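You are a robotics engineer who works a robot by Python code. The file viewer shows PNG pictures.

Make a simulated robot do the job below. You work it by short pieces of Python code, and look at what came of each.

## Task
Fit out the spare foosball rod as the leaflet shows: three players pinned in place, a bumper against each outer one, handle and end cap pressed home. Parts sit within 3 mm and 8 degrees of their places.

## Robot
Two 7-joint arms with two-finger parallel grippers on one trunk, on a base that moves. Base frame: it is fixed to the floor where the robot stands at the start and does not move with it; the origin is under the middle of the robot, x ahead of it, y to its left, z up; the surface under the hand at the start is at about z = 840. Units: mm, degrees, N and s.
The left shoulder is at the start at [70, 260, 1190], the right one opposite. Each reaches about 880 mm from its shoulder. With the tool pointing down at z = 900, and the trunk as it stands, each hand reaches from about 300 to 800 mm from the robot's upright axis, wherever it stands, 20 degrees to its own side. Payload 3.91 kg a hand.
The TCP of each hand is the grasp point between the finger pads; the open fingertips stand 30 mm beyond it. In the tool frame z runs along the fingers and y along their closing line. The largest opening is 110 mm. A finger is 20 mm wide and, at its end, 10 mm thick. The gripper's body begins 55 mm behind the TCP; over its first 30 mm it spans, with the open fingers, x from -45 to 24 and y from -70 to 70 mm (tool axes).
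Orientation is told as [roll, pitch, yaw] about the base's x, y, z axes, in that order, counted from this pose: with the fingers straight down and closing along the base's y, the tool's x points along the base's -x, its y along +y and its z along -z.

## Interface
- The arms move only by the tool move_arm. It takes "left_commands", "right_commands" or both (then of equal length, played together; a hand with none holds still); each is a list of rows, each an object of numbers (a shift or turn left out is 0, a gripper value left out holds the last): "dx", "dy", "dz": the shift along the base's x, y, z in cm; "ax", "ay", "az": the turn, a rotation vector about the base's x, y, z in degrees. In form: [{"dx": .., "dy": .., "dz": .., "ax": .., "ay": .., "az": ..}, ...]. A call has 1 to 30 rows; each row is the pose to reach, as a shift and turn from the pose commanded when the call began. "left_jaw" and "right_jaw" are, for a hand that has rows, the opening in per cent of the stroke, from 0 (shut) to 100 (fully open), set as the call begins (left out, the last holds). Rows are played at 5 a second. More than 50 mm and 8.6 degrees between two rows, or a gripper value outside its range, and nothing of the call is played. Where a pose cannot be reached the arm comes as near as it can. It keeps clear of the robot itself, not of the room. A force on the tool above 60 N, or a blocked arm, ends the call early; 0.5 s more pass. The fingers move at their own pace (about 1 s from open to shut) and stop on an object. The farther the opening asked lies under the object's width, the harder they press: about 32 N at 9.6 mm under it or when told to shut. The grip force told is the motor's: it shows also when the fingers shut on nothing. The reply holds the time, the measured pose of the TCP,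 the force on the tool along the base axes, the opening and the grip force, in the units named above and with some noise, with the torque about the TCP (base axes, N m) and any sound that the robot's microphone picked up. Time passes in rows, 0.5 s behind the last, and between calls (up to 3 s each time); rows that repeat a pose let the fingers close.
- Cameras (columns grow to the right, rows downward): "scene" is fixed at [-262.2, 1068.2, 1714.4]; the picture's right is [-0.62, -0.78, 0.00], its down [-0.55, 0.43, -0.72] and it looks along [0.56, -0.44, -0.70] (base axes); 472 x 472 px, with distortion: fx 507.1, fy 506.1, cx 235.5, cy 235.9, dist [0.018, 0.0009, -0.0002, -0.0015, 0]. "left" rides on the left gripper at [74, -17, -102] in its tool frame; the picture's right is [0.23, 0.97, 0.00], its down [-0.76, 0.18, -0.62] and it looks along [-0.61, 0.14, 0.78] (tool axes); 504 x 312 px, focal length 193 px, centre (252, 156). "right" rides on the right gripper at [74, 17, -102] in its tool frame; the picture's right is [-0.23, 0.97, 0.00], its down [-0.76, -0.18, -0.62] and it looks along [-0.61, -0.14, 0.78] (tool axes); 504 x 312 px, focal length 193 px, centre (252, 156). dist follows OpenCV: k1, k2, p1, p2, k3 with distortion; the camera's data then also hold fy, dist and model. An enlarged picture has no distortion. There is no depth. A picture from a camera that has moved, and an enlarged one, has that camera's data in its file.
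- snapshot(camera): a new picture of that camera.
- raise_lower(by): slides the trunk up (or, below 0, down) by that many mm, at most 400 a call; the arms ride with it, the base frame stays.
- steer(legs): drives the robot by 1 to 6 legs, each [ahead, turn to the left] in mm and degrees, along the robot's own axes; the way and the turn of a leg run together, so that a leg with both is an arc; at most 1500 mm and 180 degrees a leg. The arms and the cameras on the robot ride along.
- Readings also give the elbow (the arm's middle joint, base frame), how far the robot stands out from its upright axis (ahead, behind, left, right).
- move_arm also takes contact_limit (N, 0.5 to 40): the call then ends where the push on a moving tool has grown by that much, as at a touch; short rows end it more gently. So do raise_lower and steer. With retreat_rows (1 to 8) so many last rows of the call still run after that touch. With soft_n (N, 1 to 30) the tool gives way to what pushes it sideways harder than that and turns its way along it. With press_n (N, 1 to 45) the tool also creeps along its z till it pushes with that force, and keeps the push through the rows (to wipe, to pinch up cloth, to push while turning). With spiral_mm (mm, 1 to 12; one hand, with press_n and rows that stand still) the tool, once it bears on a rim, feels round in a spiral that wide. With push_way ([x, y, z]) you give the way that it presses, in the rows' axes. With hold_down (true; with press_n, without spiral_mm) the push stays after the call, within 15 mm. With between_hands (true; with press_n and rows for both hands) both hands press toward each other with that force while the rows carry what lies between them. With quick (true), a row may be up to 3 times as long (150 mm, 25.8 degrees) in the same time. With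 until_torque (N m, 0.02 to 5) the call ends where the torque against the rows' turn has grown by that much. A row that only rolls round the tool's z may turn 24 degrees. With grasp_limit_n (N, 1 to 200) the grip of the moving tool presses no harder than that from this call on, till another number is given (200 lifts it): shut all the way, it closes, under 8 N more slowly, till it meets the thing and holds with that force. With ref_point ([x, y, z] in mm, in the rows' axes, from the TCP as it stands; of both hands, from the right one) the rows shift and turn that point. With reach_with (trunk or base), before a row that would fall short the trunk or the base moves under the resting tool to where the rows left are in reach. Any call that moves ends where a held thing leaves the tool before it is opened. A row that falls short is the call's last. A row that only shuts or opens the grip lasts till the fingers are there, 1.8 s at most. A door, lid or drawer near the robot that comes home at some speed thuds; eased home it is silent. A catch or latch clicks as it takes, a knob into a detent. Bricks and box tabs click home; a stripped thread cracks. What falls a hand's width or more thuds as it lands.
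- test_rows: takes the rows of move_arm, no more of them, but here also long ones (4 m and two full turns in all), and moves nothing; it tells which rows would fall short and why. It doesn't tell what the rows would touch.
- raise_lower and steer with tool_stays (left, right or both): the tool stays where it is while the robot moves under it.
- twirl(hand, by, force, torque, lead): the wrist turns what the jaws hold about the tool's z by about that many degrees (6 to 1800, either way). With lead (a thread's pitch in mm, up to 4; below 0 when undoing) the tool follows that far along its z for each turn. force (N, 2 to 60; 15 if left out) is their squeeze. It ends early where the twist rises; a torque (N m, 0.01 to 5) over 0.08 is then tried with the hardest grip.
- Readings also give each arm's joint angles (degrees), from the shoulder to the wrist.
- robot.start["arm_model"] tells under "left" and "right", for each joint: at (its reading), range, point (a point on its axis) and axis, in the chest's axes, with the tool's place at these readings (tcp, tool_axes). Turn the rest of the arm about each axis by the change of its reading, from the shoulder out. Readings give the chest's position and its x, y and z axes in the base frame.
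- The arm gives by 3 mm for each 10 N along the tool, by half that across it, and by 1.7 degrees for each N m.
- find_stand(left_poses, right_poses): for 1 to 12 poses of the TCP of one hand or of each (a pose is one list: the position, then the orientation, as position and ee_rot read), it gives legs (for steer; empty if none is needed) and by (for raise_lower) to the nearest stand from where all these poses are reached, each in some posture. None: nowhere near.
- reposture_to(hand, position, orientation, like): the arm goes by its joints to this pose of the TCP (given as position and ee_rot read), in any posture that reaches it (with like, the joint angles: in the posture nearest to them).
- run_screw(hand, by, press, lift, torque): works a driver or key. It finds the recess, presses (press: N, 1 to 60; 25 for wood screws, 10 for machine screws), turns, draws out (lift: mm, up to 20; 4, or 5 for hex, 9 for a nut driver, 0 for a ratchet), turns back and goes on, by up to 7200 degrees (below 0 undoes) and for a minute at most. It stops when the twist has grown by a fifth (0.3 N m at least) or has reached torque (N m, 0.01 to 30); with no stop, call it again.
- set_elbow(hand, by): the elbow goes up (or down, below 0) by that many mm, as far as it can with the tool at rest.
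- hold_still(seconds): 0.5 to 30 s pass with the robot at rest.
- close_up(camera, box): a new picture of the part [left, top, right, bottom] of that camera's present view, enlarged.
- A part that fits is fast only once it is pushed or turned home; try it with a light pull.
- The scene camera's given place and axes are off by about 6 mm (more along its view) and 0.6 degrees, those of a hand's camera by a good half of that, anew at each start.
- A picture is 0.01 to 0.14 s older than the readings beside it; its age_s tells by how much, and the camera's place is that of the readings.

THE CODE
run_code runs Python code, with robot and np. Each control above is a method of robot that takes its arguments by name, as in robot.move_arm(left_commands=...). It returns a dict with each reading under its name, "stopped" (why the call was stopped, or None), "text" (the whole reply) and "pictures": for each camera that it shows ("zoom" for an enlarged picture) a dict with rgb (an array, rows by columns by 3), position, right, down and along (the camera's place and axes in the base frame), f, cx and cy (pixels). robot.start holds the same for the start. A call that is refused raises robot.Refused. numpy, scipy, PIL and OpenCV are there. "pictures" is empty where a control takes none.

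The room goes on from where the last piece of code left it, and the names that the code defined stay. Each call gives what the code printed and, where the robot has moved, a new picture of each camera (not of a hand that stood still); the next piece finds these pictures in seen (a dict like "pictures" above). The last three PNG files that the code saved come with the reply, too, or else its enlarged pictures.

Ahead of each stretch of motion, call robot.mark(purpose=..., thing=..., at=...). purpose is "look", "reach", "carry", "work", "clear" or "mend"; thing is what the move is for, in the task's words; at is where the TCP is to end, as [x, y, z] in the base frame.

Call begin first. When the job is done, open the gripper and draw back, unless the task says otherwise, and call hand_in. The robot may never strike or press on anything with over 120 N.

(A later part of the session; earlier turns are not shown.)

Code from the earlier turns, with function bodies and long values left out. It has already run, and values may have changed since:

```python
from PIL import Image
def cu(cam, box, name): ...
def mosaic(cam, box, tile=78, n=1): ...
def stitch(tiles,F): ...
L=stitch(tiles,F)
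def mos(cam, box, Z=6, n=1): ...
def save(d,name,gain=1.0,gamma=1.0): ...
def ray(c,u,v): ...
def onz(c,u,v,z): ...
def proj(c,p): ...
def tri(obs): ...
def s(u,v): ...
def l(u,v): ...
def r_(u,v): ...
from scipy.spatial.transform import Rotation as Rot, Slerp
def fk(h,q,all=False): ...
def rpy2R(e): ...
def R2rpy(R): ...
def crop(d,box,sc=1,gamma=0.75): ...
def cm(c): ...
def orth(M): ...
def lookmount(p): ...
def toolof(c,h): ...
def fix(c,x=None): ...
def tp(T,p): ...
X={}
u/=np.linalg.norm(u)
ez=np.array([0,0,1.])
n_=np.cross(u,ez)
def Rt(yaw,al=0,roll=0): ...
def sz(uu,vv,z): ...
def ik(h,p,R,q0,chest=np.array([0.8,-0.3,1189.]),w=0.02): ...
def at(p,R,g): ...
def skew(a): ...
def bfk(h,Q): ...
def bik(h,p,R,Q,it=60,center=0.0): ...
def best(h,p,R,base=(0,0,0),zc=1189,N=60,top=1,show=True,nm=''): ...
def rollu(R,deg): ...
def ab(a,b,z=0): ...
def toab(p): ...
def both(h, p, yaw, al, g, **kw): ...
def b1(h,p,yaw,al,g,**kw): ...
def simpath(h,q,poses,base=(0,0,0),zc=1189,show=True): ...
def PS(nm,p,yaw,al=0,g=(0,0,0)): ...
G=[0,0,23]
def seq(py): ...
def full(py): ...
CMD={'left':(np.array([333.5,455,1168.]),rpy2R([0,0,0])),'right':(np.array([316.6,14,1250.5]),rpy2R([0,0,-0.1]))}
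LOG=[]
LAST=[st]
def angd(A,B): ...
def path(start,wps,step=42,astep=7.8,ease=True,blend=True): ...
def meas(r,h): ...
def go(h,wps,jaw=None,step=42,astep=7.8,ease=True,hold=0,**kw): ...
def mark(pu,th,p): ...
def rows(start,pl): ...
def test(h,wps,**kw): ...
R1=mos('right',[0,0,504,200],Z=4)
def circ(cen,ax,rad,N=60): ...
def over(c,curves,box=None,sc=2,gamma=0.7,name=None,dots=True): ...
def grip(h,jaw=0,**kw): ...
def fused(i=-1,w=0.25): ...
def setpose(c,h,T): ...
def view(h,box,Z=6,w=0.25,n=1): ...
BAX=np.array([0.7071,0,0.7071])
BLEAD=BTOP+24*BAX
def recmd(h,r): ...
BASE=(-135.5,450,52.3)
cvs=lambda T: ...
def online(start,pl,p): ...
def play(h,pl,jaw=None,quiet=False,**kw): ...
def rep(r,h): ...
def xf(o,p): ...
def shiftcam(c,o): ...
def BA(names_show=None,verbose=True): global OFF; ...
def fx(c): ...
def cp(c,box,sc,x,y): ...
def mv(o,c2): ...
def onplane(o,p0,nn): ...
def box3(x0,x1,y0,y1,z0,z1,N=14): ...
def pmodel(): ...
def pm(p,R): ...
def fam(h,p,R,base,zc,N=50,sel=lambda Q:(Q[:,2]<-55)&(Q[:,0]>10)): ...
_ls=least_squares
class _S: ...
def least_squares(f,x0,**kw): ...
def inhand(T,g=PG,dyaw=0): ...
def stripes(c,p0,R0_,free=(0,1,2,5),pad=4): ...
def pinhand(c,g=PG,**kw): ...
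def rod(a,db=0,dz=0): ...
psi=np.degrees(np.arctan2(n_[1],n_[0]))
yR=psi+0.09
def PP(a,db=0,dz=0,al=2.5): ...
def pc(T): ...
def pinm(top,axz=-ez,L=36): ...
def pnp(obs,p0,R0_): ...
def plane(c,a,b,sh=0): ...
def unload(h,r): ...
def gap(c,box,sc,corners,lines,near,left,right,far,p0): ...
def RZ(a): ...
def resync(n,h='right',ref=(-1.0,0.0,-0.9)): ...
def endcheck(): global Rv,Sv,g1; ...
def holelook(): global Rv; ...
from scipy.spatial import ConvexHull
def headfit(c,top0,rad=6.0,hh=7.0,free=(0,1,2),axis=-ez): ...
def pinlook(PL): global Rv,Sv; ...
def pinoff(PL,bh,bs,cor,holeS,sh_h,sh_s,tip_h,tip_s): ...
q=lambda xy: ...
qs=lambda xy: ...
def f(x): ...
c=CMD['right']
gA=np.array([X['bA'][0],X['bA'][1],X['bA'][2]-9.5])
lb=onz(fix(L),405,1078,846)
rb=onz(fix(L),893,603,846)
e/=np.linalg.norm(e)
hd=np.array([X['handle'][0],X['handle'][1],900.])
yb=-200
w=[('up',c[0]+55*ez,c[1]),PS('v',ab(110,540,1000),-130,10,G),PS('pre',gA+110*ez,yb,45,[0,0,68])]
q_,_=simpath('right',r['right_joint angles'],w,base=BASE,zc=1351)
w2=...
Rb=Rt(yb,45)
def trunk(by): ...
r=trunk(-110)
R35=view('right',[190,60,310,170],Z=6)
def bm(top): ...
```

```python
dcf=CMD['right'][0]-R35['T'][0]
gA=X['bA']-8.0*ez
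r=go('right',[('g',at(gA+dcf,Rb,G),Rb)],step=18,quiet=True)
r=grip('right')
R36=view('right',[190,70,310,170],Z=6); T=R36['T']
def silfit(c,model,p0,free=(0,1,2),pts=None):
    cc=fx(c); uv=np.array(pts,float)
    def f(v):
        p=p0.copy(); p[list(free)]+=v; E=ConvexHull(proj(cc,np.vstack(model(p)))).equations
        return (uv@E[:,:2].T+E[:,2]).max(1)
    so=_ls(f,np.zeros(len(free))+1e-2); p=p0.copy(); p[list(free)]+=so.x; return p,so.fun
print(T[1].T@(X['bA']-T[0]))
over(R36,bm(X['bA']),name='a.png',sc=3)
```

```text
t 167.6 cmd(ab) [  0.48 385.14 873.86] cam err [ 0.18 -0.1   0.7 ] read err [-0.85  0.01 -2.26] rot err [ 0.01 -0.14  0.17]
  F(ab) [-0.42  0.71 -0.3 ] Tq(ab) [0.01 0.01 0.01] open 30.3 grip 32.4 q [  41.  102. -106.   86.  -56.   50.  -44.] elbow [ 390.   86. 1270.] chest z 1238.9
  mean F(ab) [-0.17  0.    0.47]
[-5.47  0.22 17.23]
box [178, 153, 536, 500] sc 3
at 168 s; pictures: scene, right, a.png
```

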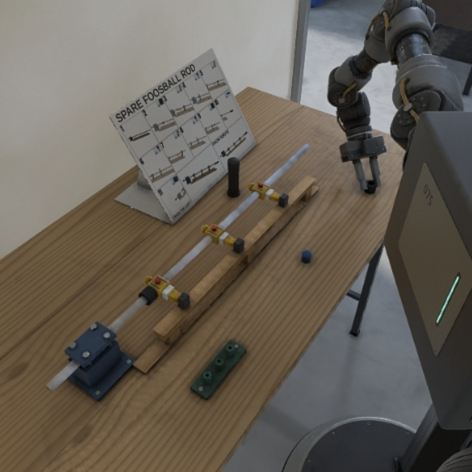

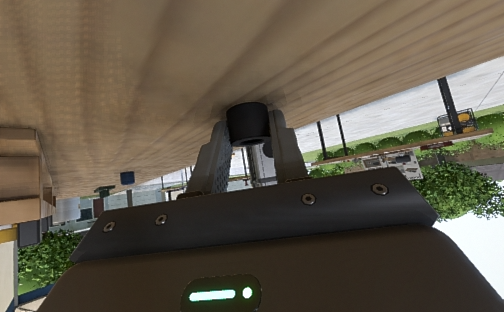

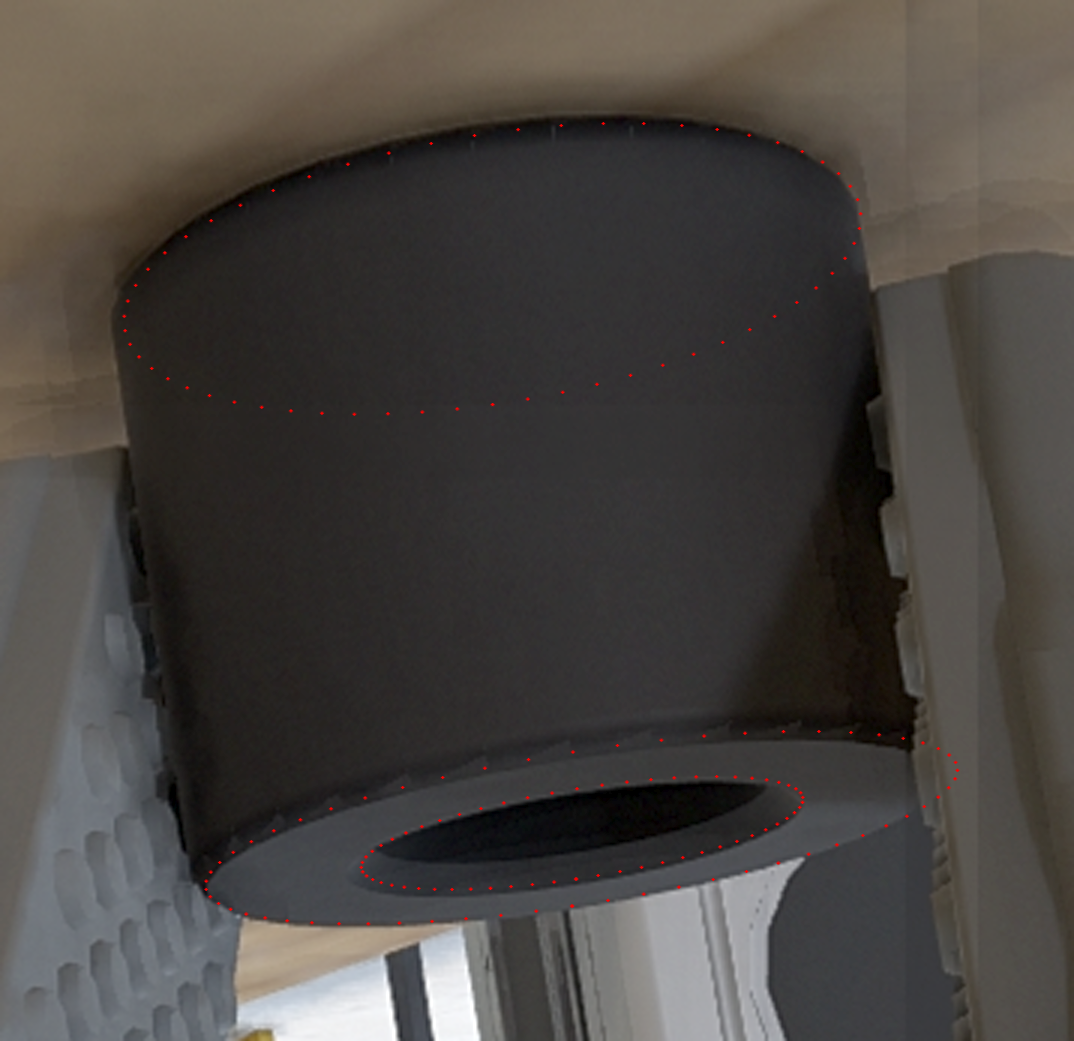

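```python
BTOP=np.array([-5.4,-0.2,17.3]); BLEAD=BTOP+24*BAX; RT=Rt(yR-90,-45)
def BP(a,db=0,dz=0): return PS('',rod(a,db,dz),yR-90,-45,BLEAD)
mark('carry','second bumper',BP(239)[1])
c=CMD['right']
w=[('up',c[0]+35*ez,c[1]),PS('v',ab(-40,490,930),-145,5,G),PS('v',rod(-32,0,4),psi-90,-41,BLEAD),BP(0)]
test('right',w+[BP(239)],step=60,astep=12)
r=go('right',w,step=32,astep=8.2,hold=1)
R37=view('right',[190,30,310,170],Z=6)
cvs=lambda T:[circ(tp(T,BLEAD),T[1]@BAX,15.6),circ(tp(T,BTOP),T[1]@BAX,15.6),circ(tp(T,BLEAD),T[1]@BAX,8.7),circ(rod(17.5),u,8),circ(rod(15.5),u,6),circ(rod(45),u,8)]
over(R37,cvs(R37['T']),name='a.png',sc=1.5)
Sv=mos('scene',[275,105,350,180],n=2); Sv['cam']='scene'; over(Sv,cvs(R37['T']),name='c.png',sc=5); print('fused-cmd',toab(R37['T'][0]-CMD['right'][0]))
```

```text
19 rows: every row is in reach
t 172.5 cmd(ab) [-32.41 567.83 926.45] cam err [ 0.36  1.29 -2.27] read err [-0.23 -0.29 -2.25] rot err [-0.2   0.44 -0.19]
  F(ab) [-0.6  -0.08 -0.1 ] Tq(ab) [ 0.01 -0.01 -0.06] open 30.3 grip 32.6 q [  56.  104. -116.   63.  -12.   74. -151.] elbow [ 375.   67. 1267.] chest z 1241.5
box [175, 75, 533, 740] sc 1.5
box [109, 136, 307, 330] sc 5
fused-cmd [ 0.03  0.25 -1.13]
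at 172 s; pictures: scene, right, a.png, c.png
```

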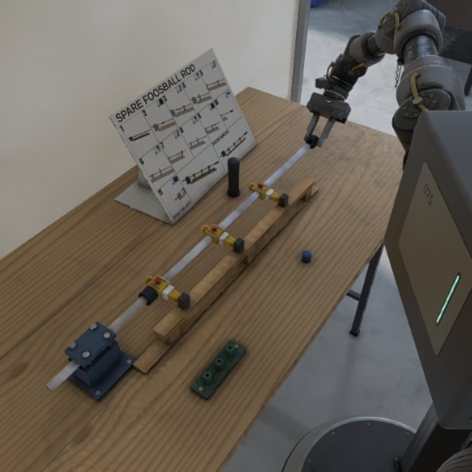

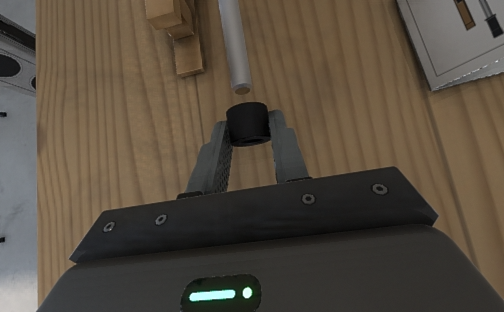

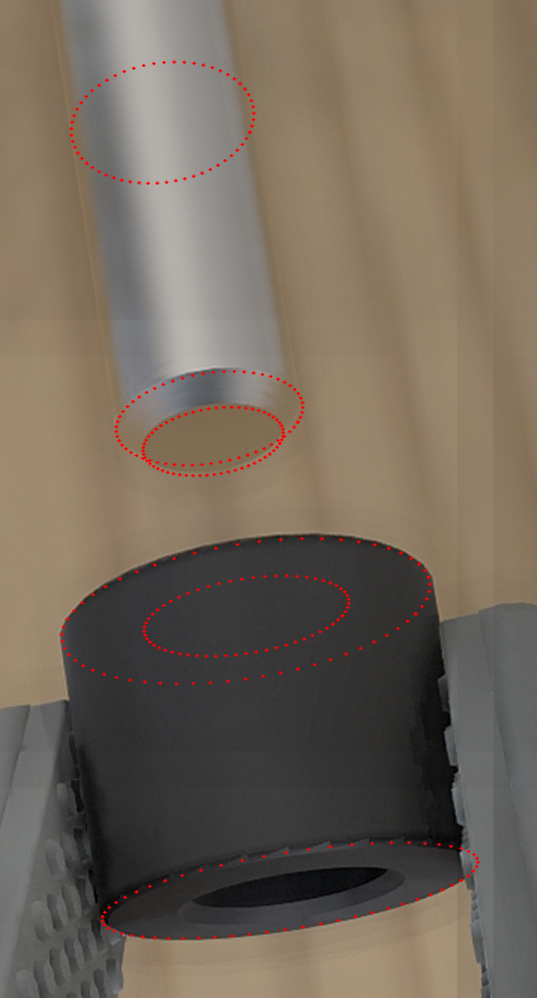

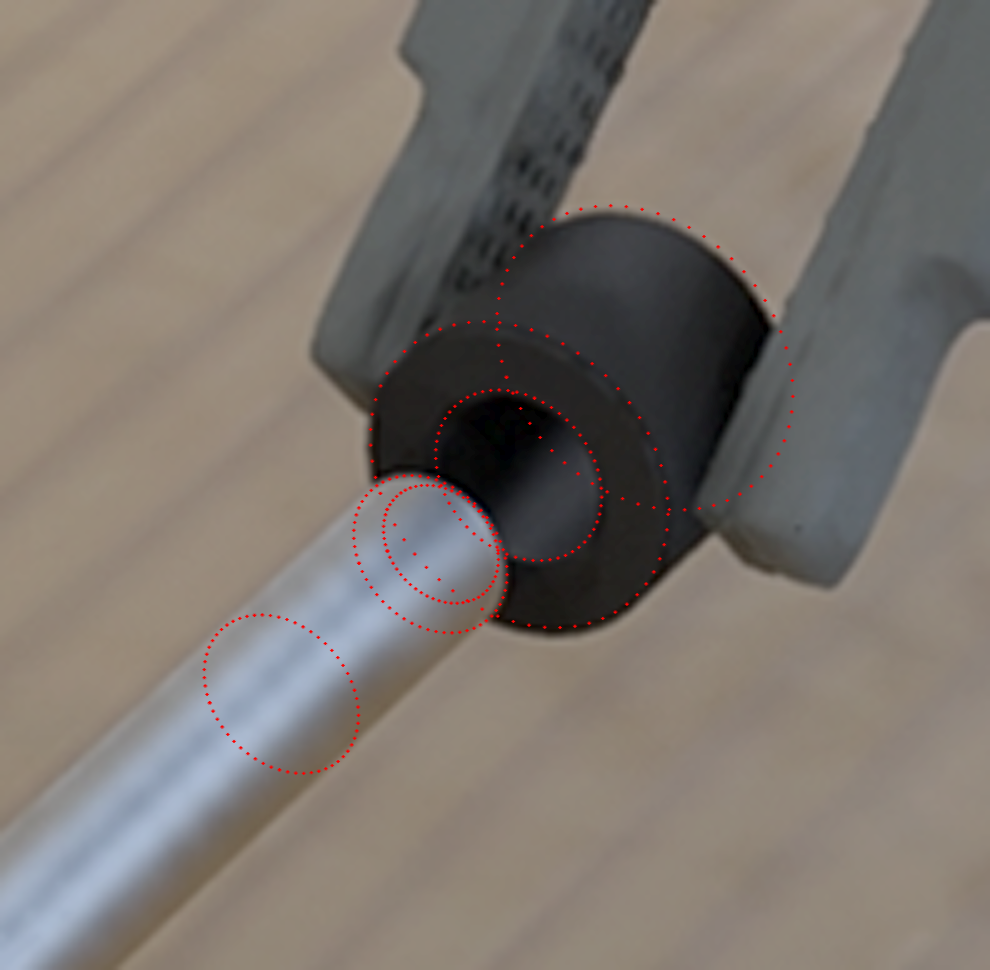

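```python
mark('work','second bumper onto the rod',BP(239)[1])
r=play('right',[BP(a,-0.6,1.6)[1:] for a in(6,12,18,25,34,45,56)],contact_limit=18)
if not r['stopped'] and np.linalg.norm(r['right_ft_force'])<5:
    r=go('right',[BP(228,-0.5,1.0)],step=21,hold=2)
    R38=view('right',[190,30,310,170],Z=6); Image.fromarray(crop(R38,[0,0,700,800],1.5)).save('a.png')
```

```text
t 175.2 cmd(ab) [ 23.59 567.14 928.05] cam err [ 1.19  0.04 -2.39] read err [-0.71  0.05 -2.25] rot err [-0.22  0.43 -0.2 ]
  F(ab) [-0.68  1.57 -0.7 ] Tq(ab) [-0.06 -0.03 -0.04] open 30.4 grip 32.6 q [  51.  107. -106.   78.  -14.   63. -148.] elbow [ 366.   67. 1285.] chest z 1241.5
t 177.7 cmd(ab) [195.59 566.96 927.45] cam err [-1.3   0.44  0.05] read err [-1.81 -0.04 -1.55] rot err [-0.22  0.34 -0.18]
  F(ab) [-0.95  1.8   1.2 ] Tq(ab) [-0.03 -0.02 -0.01] open 30.4 grip 31.8 q [  57.  106.  -98.  105.  -20.   35. -137.] elbow [ 369.   74. 1279.] chest z 1242.2
  mean F(ab) [-1.62  1.98  0.59]
at 178 s; pictures: scene, right, a.png
```

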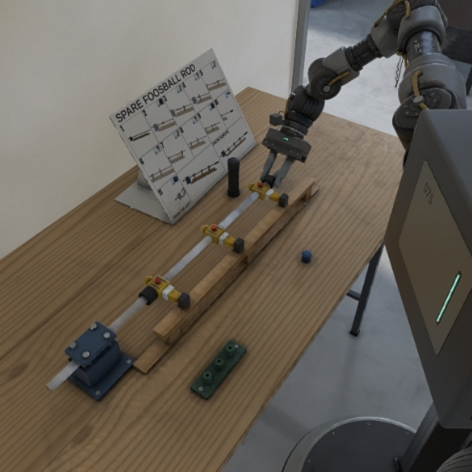

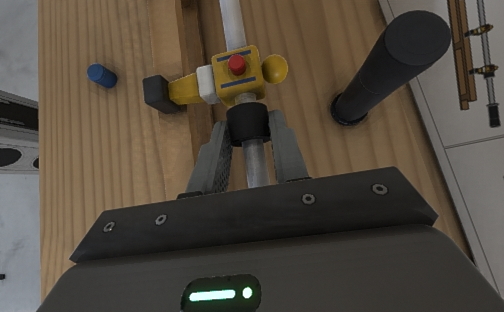

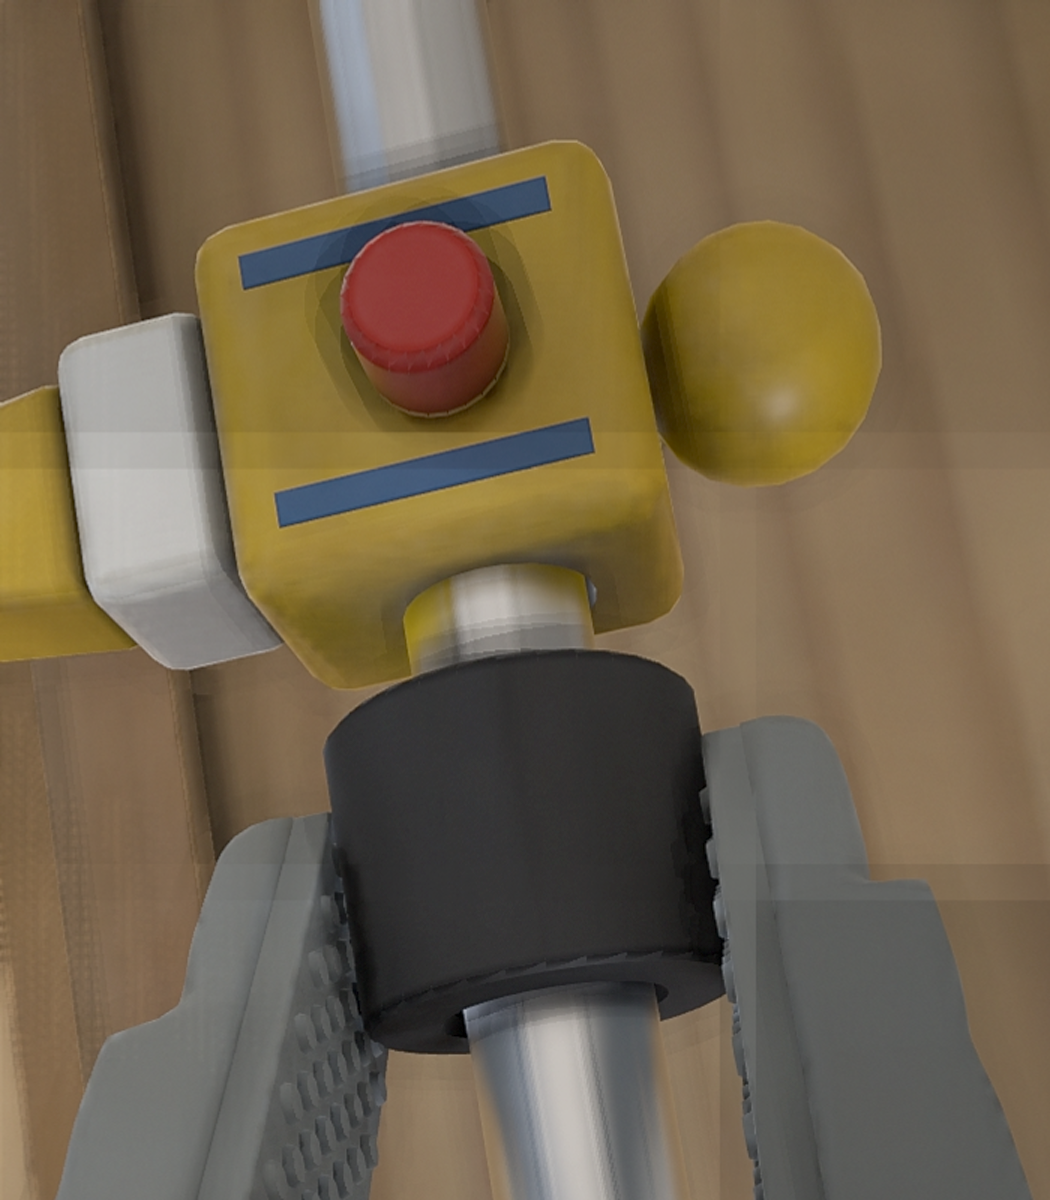

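```python
r=play('right',[BP(a,-0.2,1.2)[1:] for a in(233,237,239.5,241,241.6,241.6,241.6)])
R39=view('right',[190,30,310,170],Z=6); Image.fromarray(crop(R39,[0,100,700,800],1.5)).save('a.png')
Rh2=view('right',[320,10,470,150],Z=6)
def hm(base,axv=ez): return [circ(base+z*axv,axv,rr) for z,rr in((0,17.2),(5,17.2),(68,13.5),(106,15.3),(110,10.5))]
HB=np.array([X['handle'][0],X['handle'][1],840.6])
over(Rh2,hm(HB),name='b.png',sc=1.5)
```

```text
t 179.2 cmd(ab) [209.19 567.24 927.65] cam err [-3.66 -0.08 -0.7 ] read err [-3.43  0.43 -1.25] rot err [-0.26  0.18 -0.22]
  F(ab) [-6.18  2.54  1.8 ] Tq(ab) [-0.06 -0.09 -0.03] open 30.4 grip 31.7 q [  57.  105.  -97.  107.  -20.   33. -136.] elbow [ 372.   71. 1280.] chest z 1243.1
  mean F(ab) [-5.97  2.13  2.01]
box [34, 98, 857, 801] sc 1.5
at 179 s; pictures: scene, right, a.png, b.png
```

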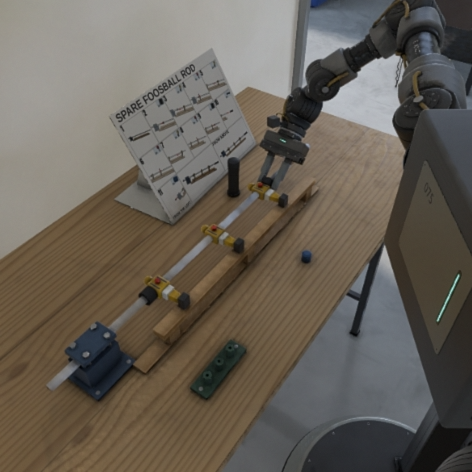

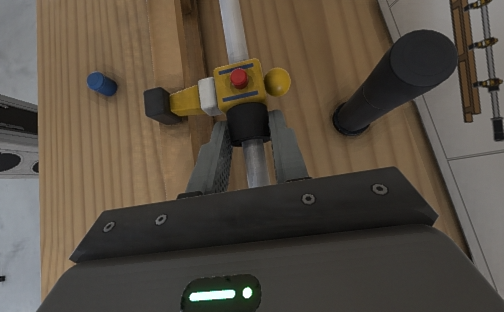

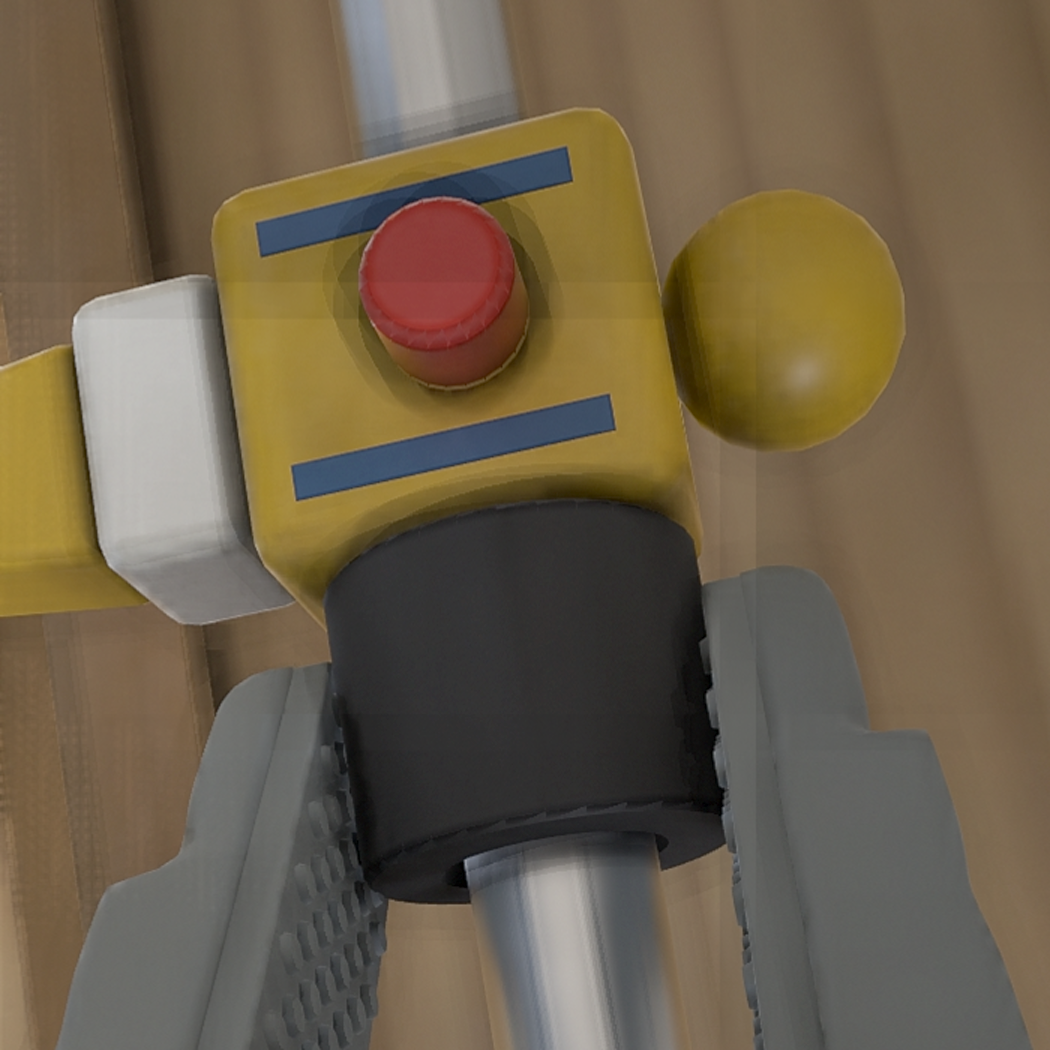

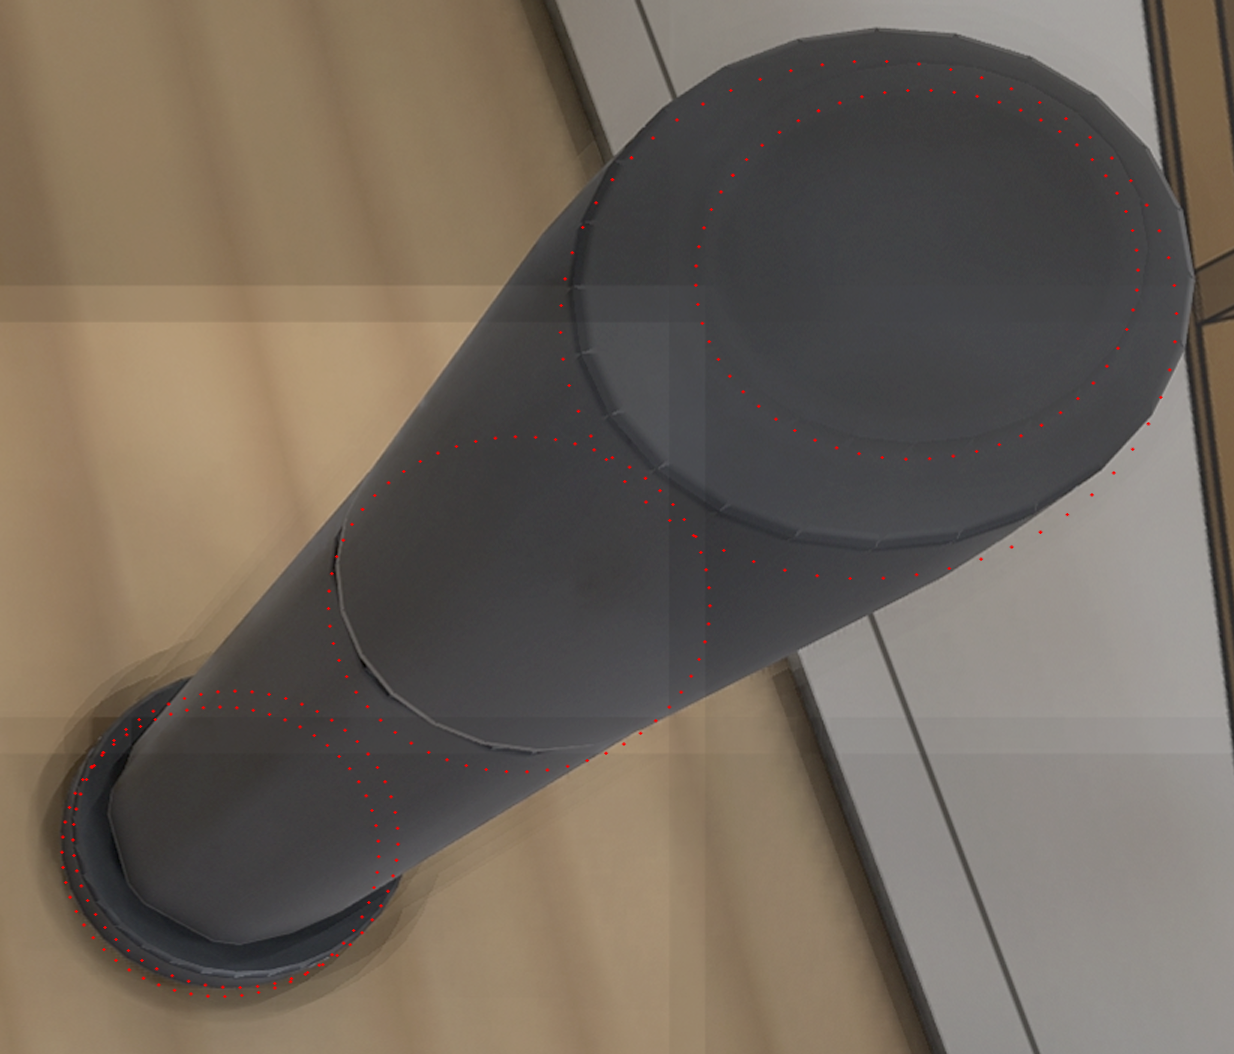

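```python
c=CMD['right']; HB=ab(233.3,663.9,840.6); HG=np.array([0,0,12.]); gH=HB+58*ez; RH=Rt(yR-90,-58); RHp=Rt(yR+90,32)
A_=(u-ez)/np.sqrt(2)
def RHr(deg): return Rot.from_rotvec(A_*np.radians(deg)).as_matrix()@RH
print(angd(RHr(180),RHp))
wh=[('back',c[0]-48*c[1][:,2],c[1]),('pre',at(gH,RH,[0,0,64]),RH)]
wh2=[('g',at(gH,RH,HG),RH)]
wh3=[('up',at(gH+30*ez-10*u,RH,HG),RH),('v',at(ab(110,640,960),RHr(45),HG),RHr(45)),('v',at(ab(-30,610,965),RHr(110),HG),RHr(110)),('v',at(rod(-80,0,8),RHr(172),HG),RHr(172)),('pre',at(rod(-58),RHp,HG),RHp)]
wh4=[('in',at(rod(30),RHp,HG),RHp)]
simpath('right',r['right_joint angles'],wh+wh2+wh3+wh4,base=BASE,zc=1242)
test('right',wh+wh2+wh3+wh4,step=60,astep=12)
```

```text
0.12727921407088955
back       [  54.  110.  -90.  105.  -25.   39. -137.] min margin 35 err 0.0 elbow [ 354.   59. 1300.]
pre        [  56.   94.  -98.   78.   -8.   60. -130.] min margin 36 err 0.0 elbow [ 414.  115. 1236.]
g          [  54.   90.  -99.   81.   -3.   53. -127.] min margin 44 err 0.0 elbow [ 426.  132. 1220.]
up         [  54.   93.  -94.   83.   -9.   54. -129.] min margin 43 err 0.0 elbow [ 417.  119. 1235.]
v          [  57.  106. -102.   83.   -3.   57.  -86.] min margin 41 err 0.0 elbow [ 367.   66. 1277.]
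v          [  58.  111. -102.   70.  -24.   61.  -43.] min margin 36 err 0.0 elbow [ 343.   48. 1293.]
v          [  56.  103. -107.   55.  -46.   64.   -6.] min margin 36 err 0.0 elbow [ 378.   75. 1266.]
pre        [  58.  103. -105.   59.  -50.   60.    2.] min margin 34 err 0.0 elbow [ 378.   75. 1265.]
in         [  69.  109. -102.   82.  -51.   42.   15.] min margin 33 err 0.0 elbow [ 350.   50. 1270.]
21 rows: every row is in reach
at 179 s; pictures: scene
```

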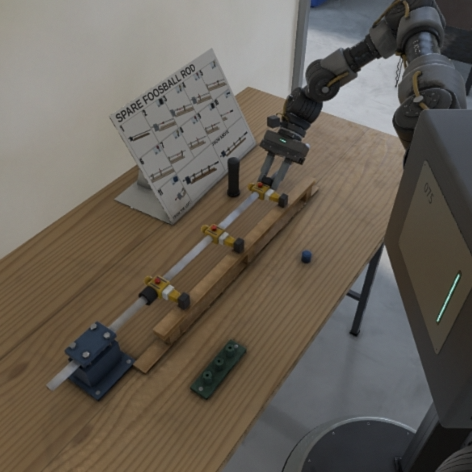

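```python
mark('clear','second bumper',wh[0][1])
r=play('right',[c,(c[0]-1.0*u,c[1])],jaw=48,quiet=True)
R40=view('right',[190,30,310,170],Z=6); Image.fromarray(crop(R40,[100,200,650,750],1.5)).save('b.png')
mark('reach','handle',wh2[0][1])
Rm=Rt(yR-90,-53)
r=go('right',[wh[0],('v',ab(174,635,955),Rm),wh[1]],step=28,hold=1)
R41=view('right',[190,20,320,200],Z=6); over(R41,hm(HB),name='a.png',sc=1.3)
```

```text
t 183.4 cmd(ab) [179.02 663.99 932.51] cam err [ 0.56 -0.58 -0.63] read err [ 0.08 -1.69 -1.71] rot err [0.03 0.18 0.13]
  F(ab) [ 0.14  0.56 -0.3 ] Tq(ab) [-0.02 -0.01 -0.02] open 48.0 grip 0.0 q [  58.   94. -101.   78.   -7.   60. -130.] elbow [ 417.  115. 1234.] chest z 1241.6
box [117, 149, 550, 810] sc 1.3
at 183 s; pictures: scene, right, b.png, a.png
```

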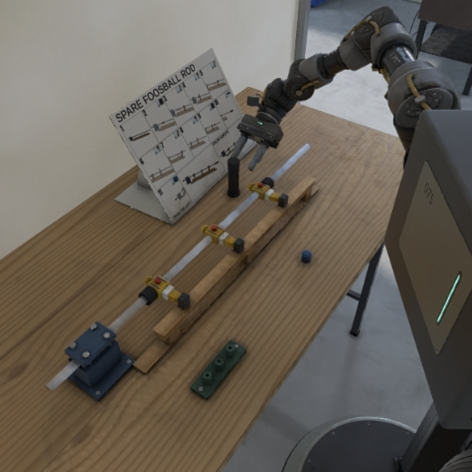

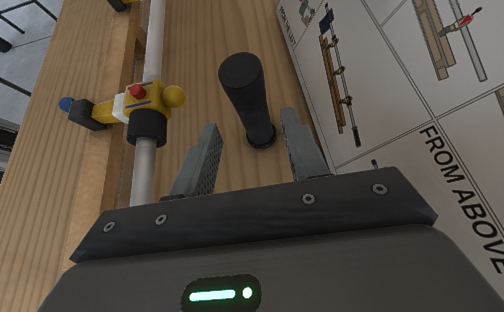

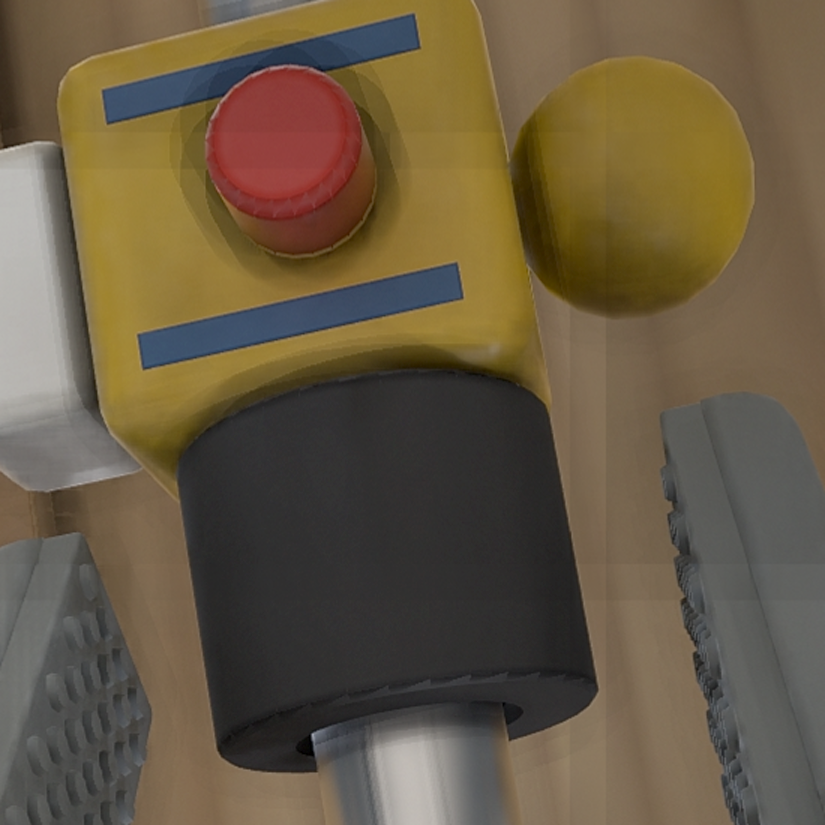

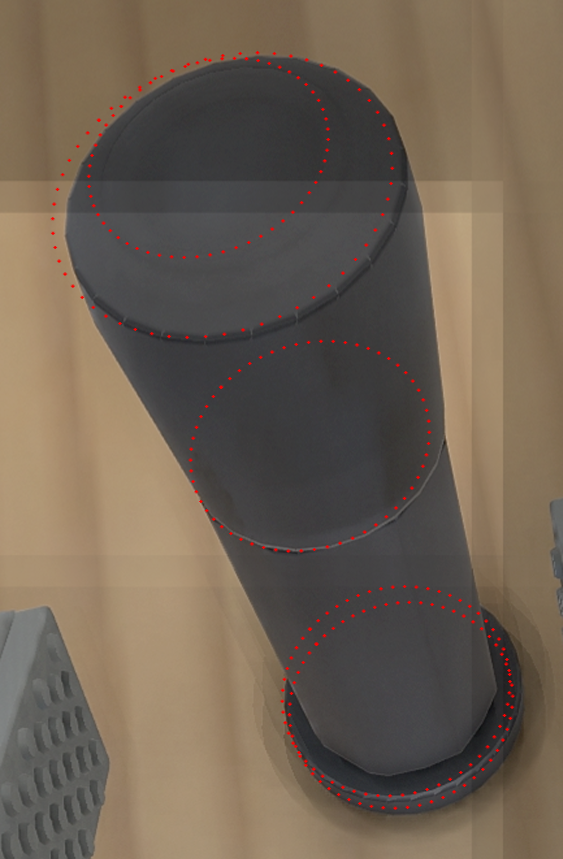

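```python
dcf=CMD['right'][0]-R41['T'][0]; HB=HB+1.25*n_-0.2*u; gH=HB+58*ez
r=go('right',[('g',at(gH+dcf,RH,HG),RH)],step=18,quiet=True)
r=grip('right')
R42=view('right',[170,0,330,200],Z=6); T=R42['T']; print(T[1].T@(HB-T[0]),T[1].T@-ez)
over(R42,hm(HB),name='a.png',sc=1.3)
```

```text
t 185.3 cmd(ab) [222.76 665.73 905.55] cam err [ 0.08  0.5  -0.33] read err [-1.16 -1.4  -2.55] rot err [-0.02  0.05 -0.09]
  F(ab) [ 0.46 -0.49  0.5 ] Tq(ab) [-0.03  0.    0.02] open 28.2 grip 32.0 q [  57.   90. -103.   80.   -1.   53. -127.] elbow [ 428.  132. 1221.] chest z 1241.6
  mean F(ab) [-0.08 -0.08  0.02]
[-48.87  -0.36  43.01] [-0.85 -0.    0.53]
box [131, 394, 693, 1120] sc 1.3
at 185 s; pictures: scene, right, a.png
```

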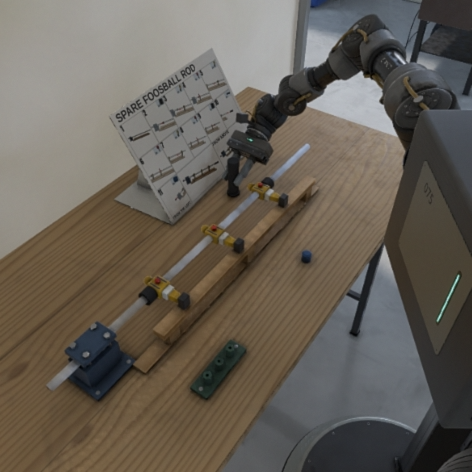

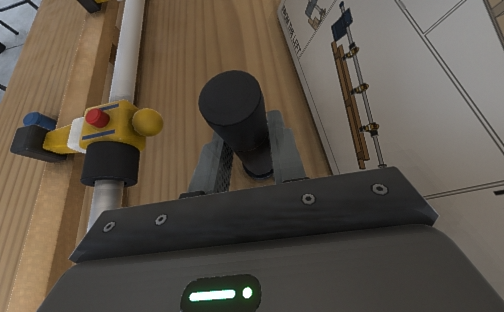

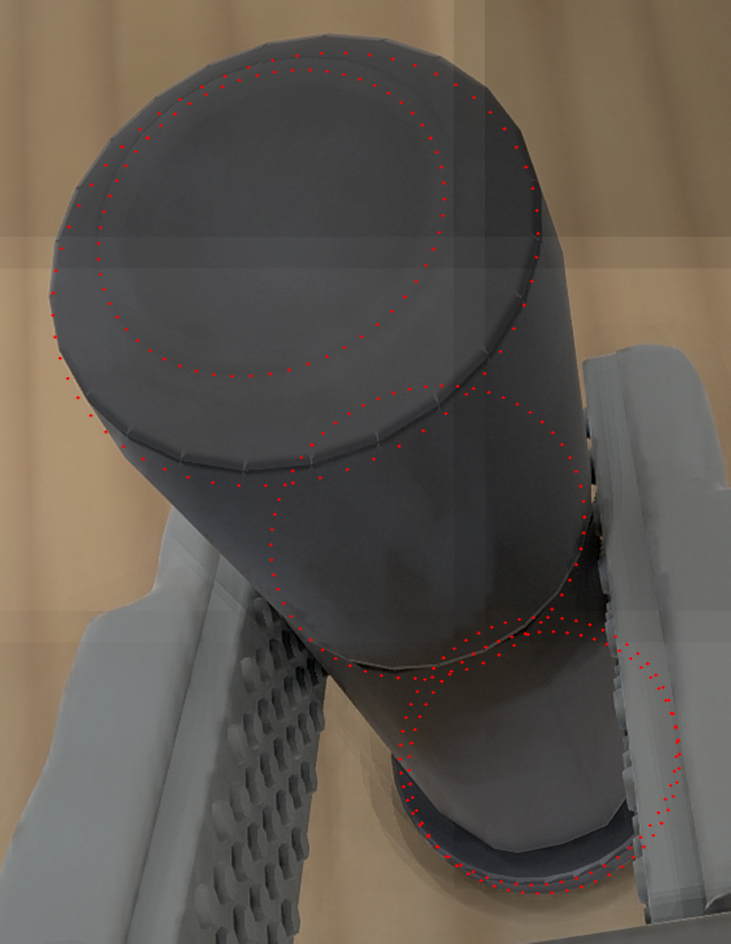

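```python
HLEAD=np.array([-48.5,-0.35,43.6]); HAX=RH.T@-ez; print(RHp@HAX,u)
def HP(a,db=0,dz=0): return ('',at(rod(a,db,dz),RHp,HLEAD),RHp)
mark('carry','handle',HP(80)[1])
c=CMD['right']
w=[('up',c[0]+30*ez-10*u,c[1])]+wh3[1:4]+[HP(-2,0,0.8)]
print(len(path(c,w,step=36,astep=8.2)))
r=go('right',w,step=36,astep=8.2,hold=1)
R43=view('right',[170,60,330,200],Z=6)
def hcv(T):
    b=tp(T,HLEAD); axv=-(T[1]@HAX); return hm(b,axv)+[circ(b,axv,8.5)]+[circ(rod(17.5),u,8),circ(rod(15.5),u,6),circ(rod(60),u,8),circ(rod(120),u,8)]
over(R43,hcv(R43['T']),name='a.png',sc=1.5)
Sv=mos('scene',[275,100,350,175],n=3); Sv['cam']='scene'; over(Sv,hcv(R43['T'])[:-1],name='c.png',sc=4.5,gamma=0.55); print('fused-cmd',toab(tp(R43['T'],HLEAD)-tp(CMD['right'],HLEAD)))
```

```text
[-0.29  0.96 -0.  ] [-0.29  0.96  0.  ]
24
t 190.6 cmd(ab) [-66.24 567.33 922.47] cam err [ 0.   -0.31 -0.02] read err [-1.09 -0.01 -1.97] rot err [ 0.29 -0.29  0.14]
  F(ab) [ 0.39 -0.61 -0.1 ] Tq(ab) [0.   0.   0.03] open 28.2 grip 32.2 q [  66.  102. -109.   54.  -61.   58.   -8.] elbow [ 384.   81. 1252.] chest z 1241.5
box [130, 28, 692, 819] sc 1.5
box [92, 86, 391, 375] sc 4.5
fused-cmd [-0.3  -0.19 -0.66]
at 191 s; pictures: scene, right, a.png, c.png
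```

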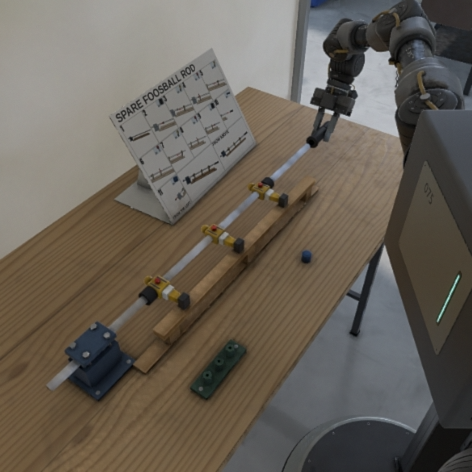

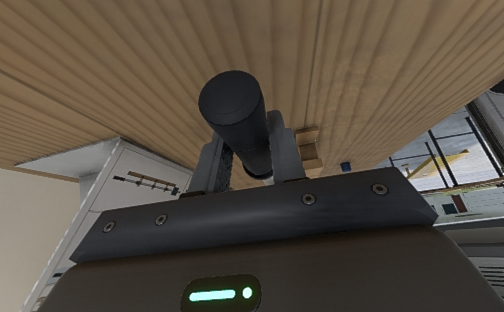

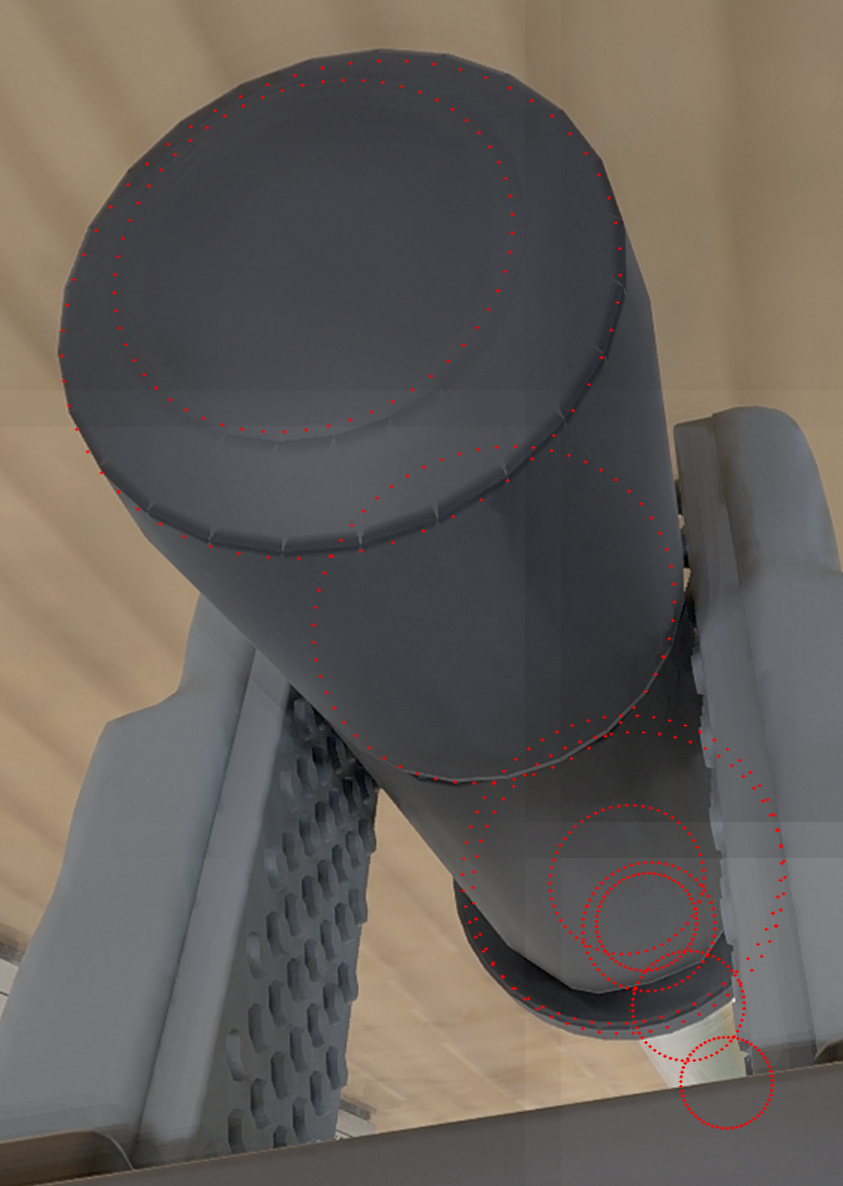

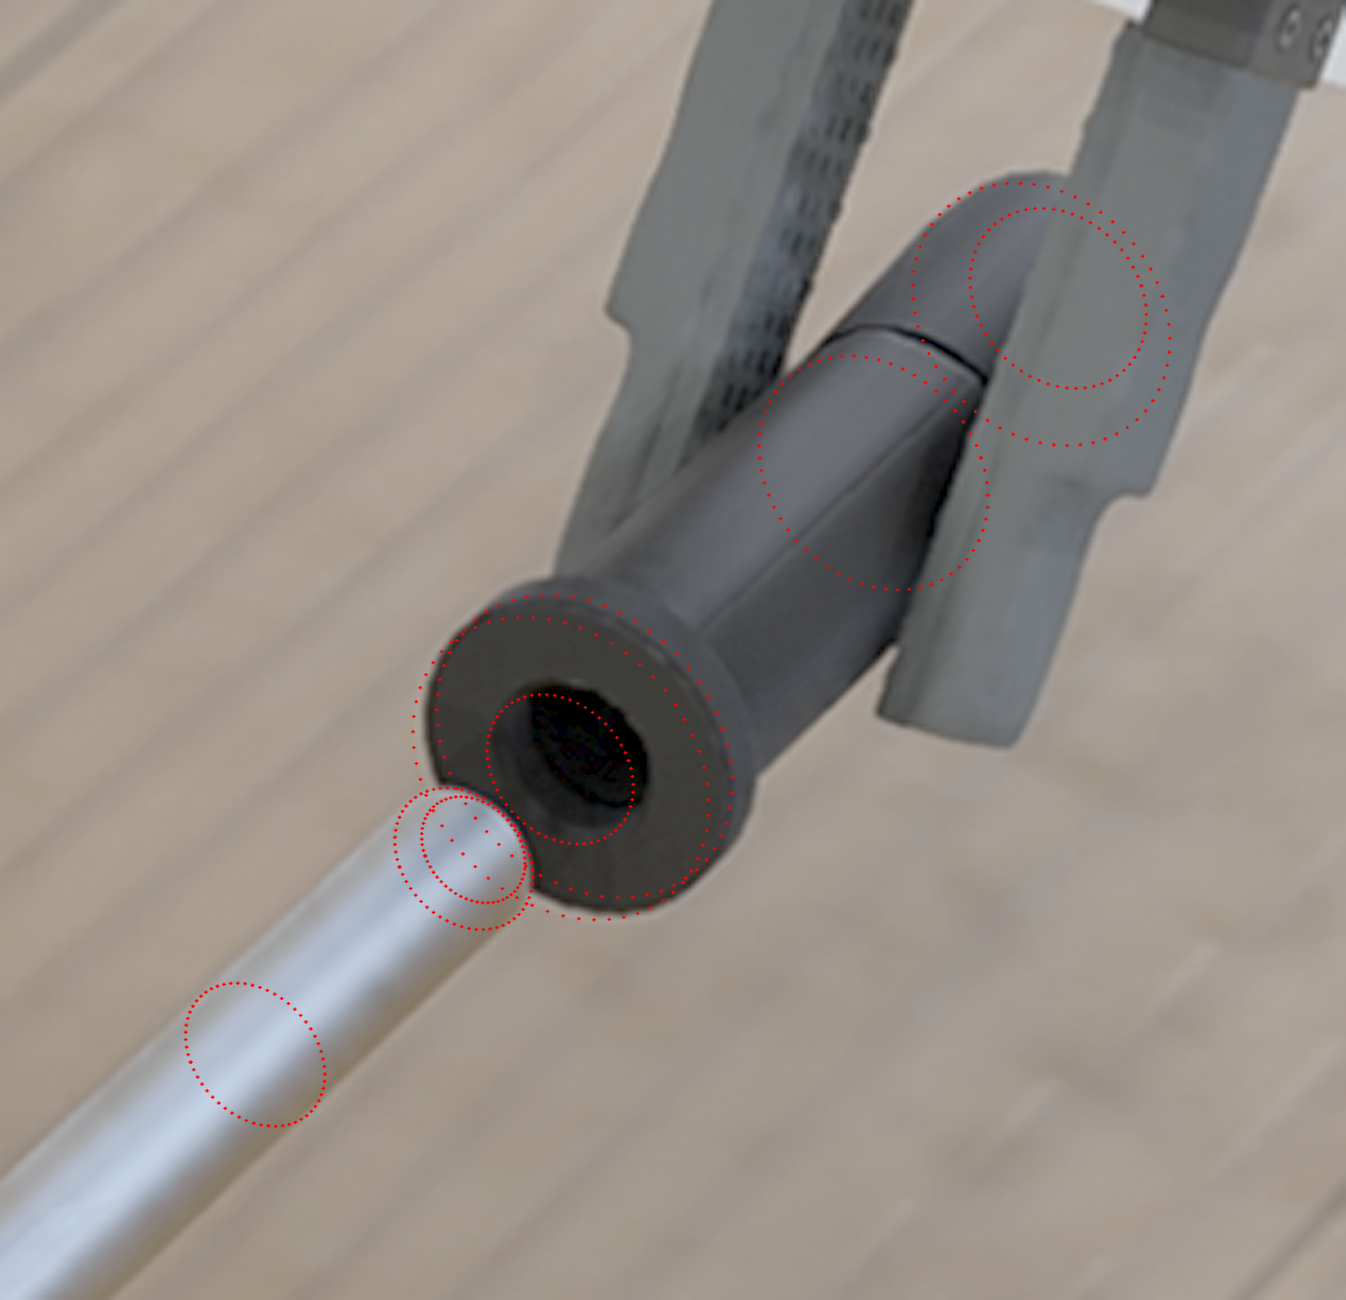

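```python
mark('work','handle onto the rod',HP(85)[1])
r=play('right',[HP(a,1.2,-0.3)[1:] for a in(5,12,18,24,31,40,46,46,46)],contact_limit=12)
print(toab(tp(CMD['right'],HLEAD)))
Sv=mos('scene',[275,100,350,175],n=3); Sv['cam']='scene'; over(Sv,hcv(fused())[:-1],name='c.png',sc=4.5,gamma=0.55)
```

```text
t 193.1 cmd(ab) [-18.24 568.45 921.37] cam err [-0.17 -0.22  0.63] read err [-1.85  0.01 -1.37] rot err [ 0.2  -0.18  0.22]
  F(ab) [0.48 0.14 0.  ] Tq(ab) [ 0.02  0.06 -0.01] open 28.2 grip 31.5 q [  75.  106. -107.   69.  -61.   47.    1.] elbow [ 360.   58. 1255.] chest z 1241.5
  mean F(ab) [ 0.4  -0.16  0.26]
[ 46.  568.7 910.1]
box [89, 130, 342, 378] sc 4.5
at 193 s; pictures: scene, right, c.png
```

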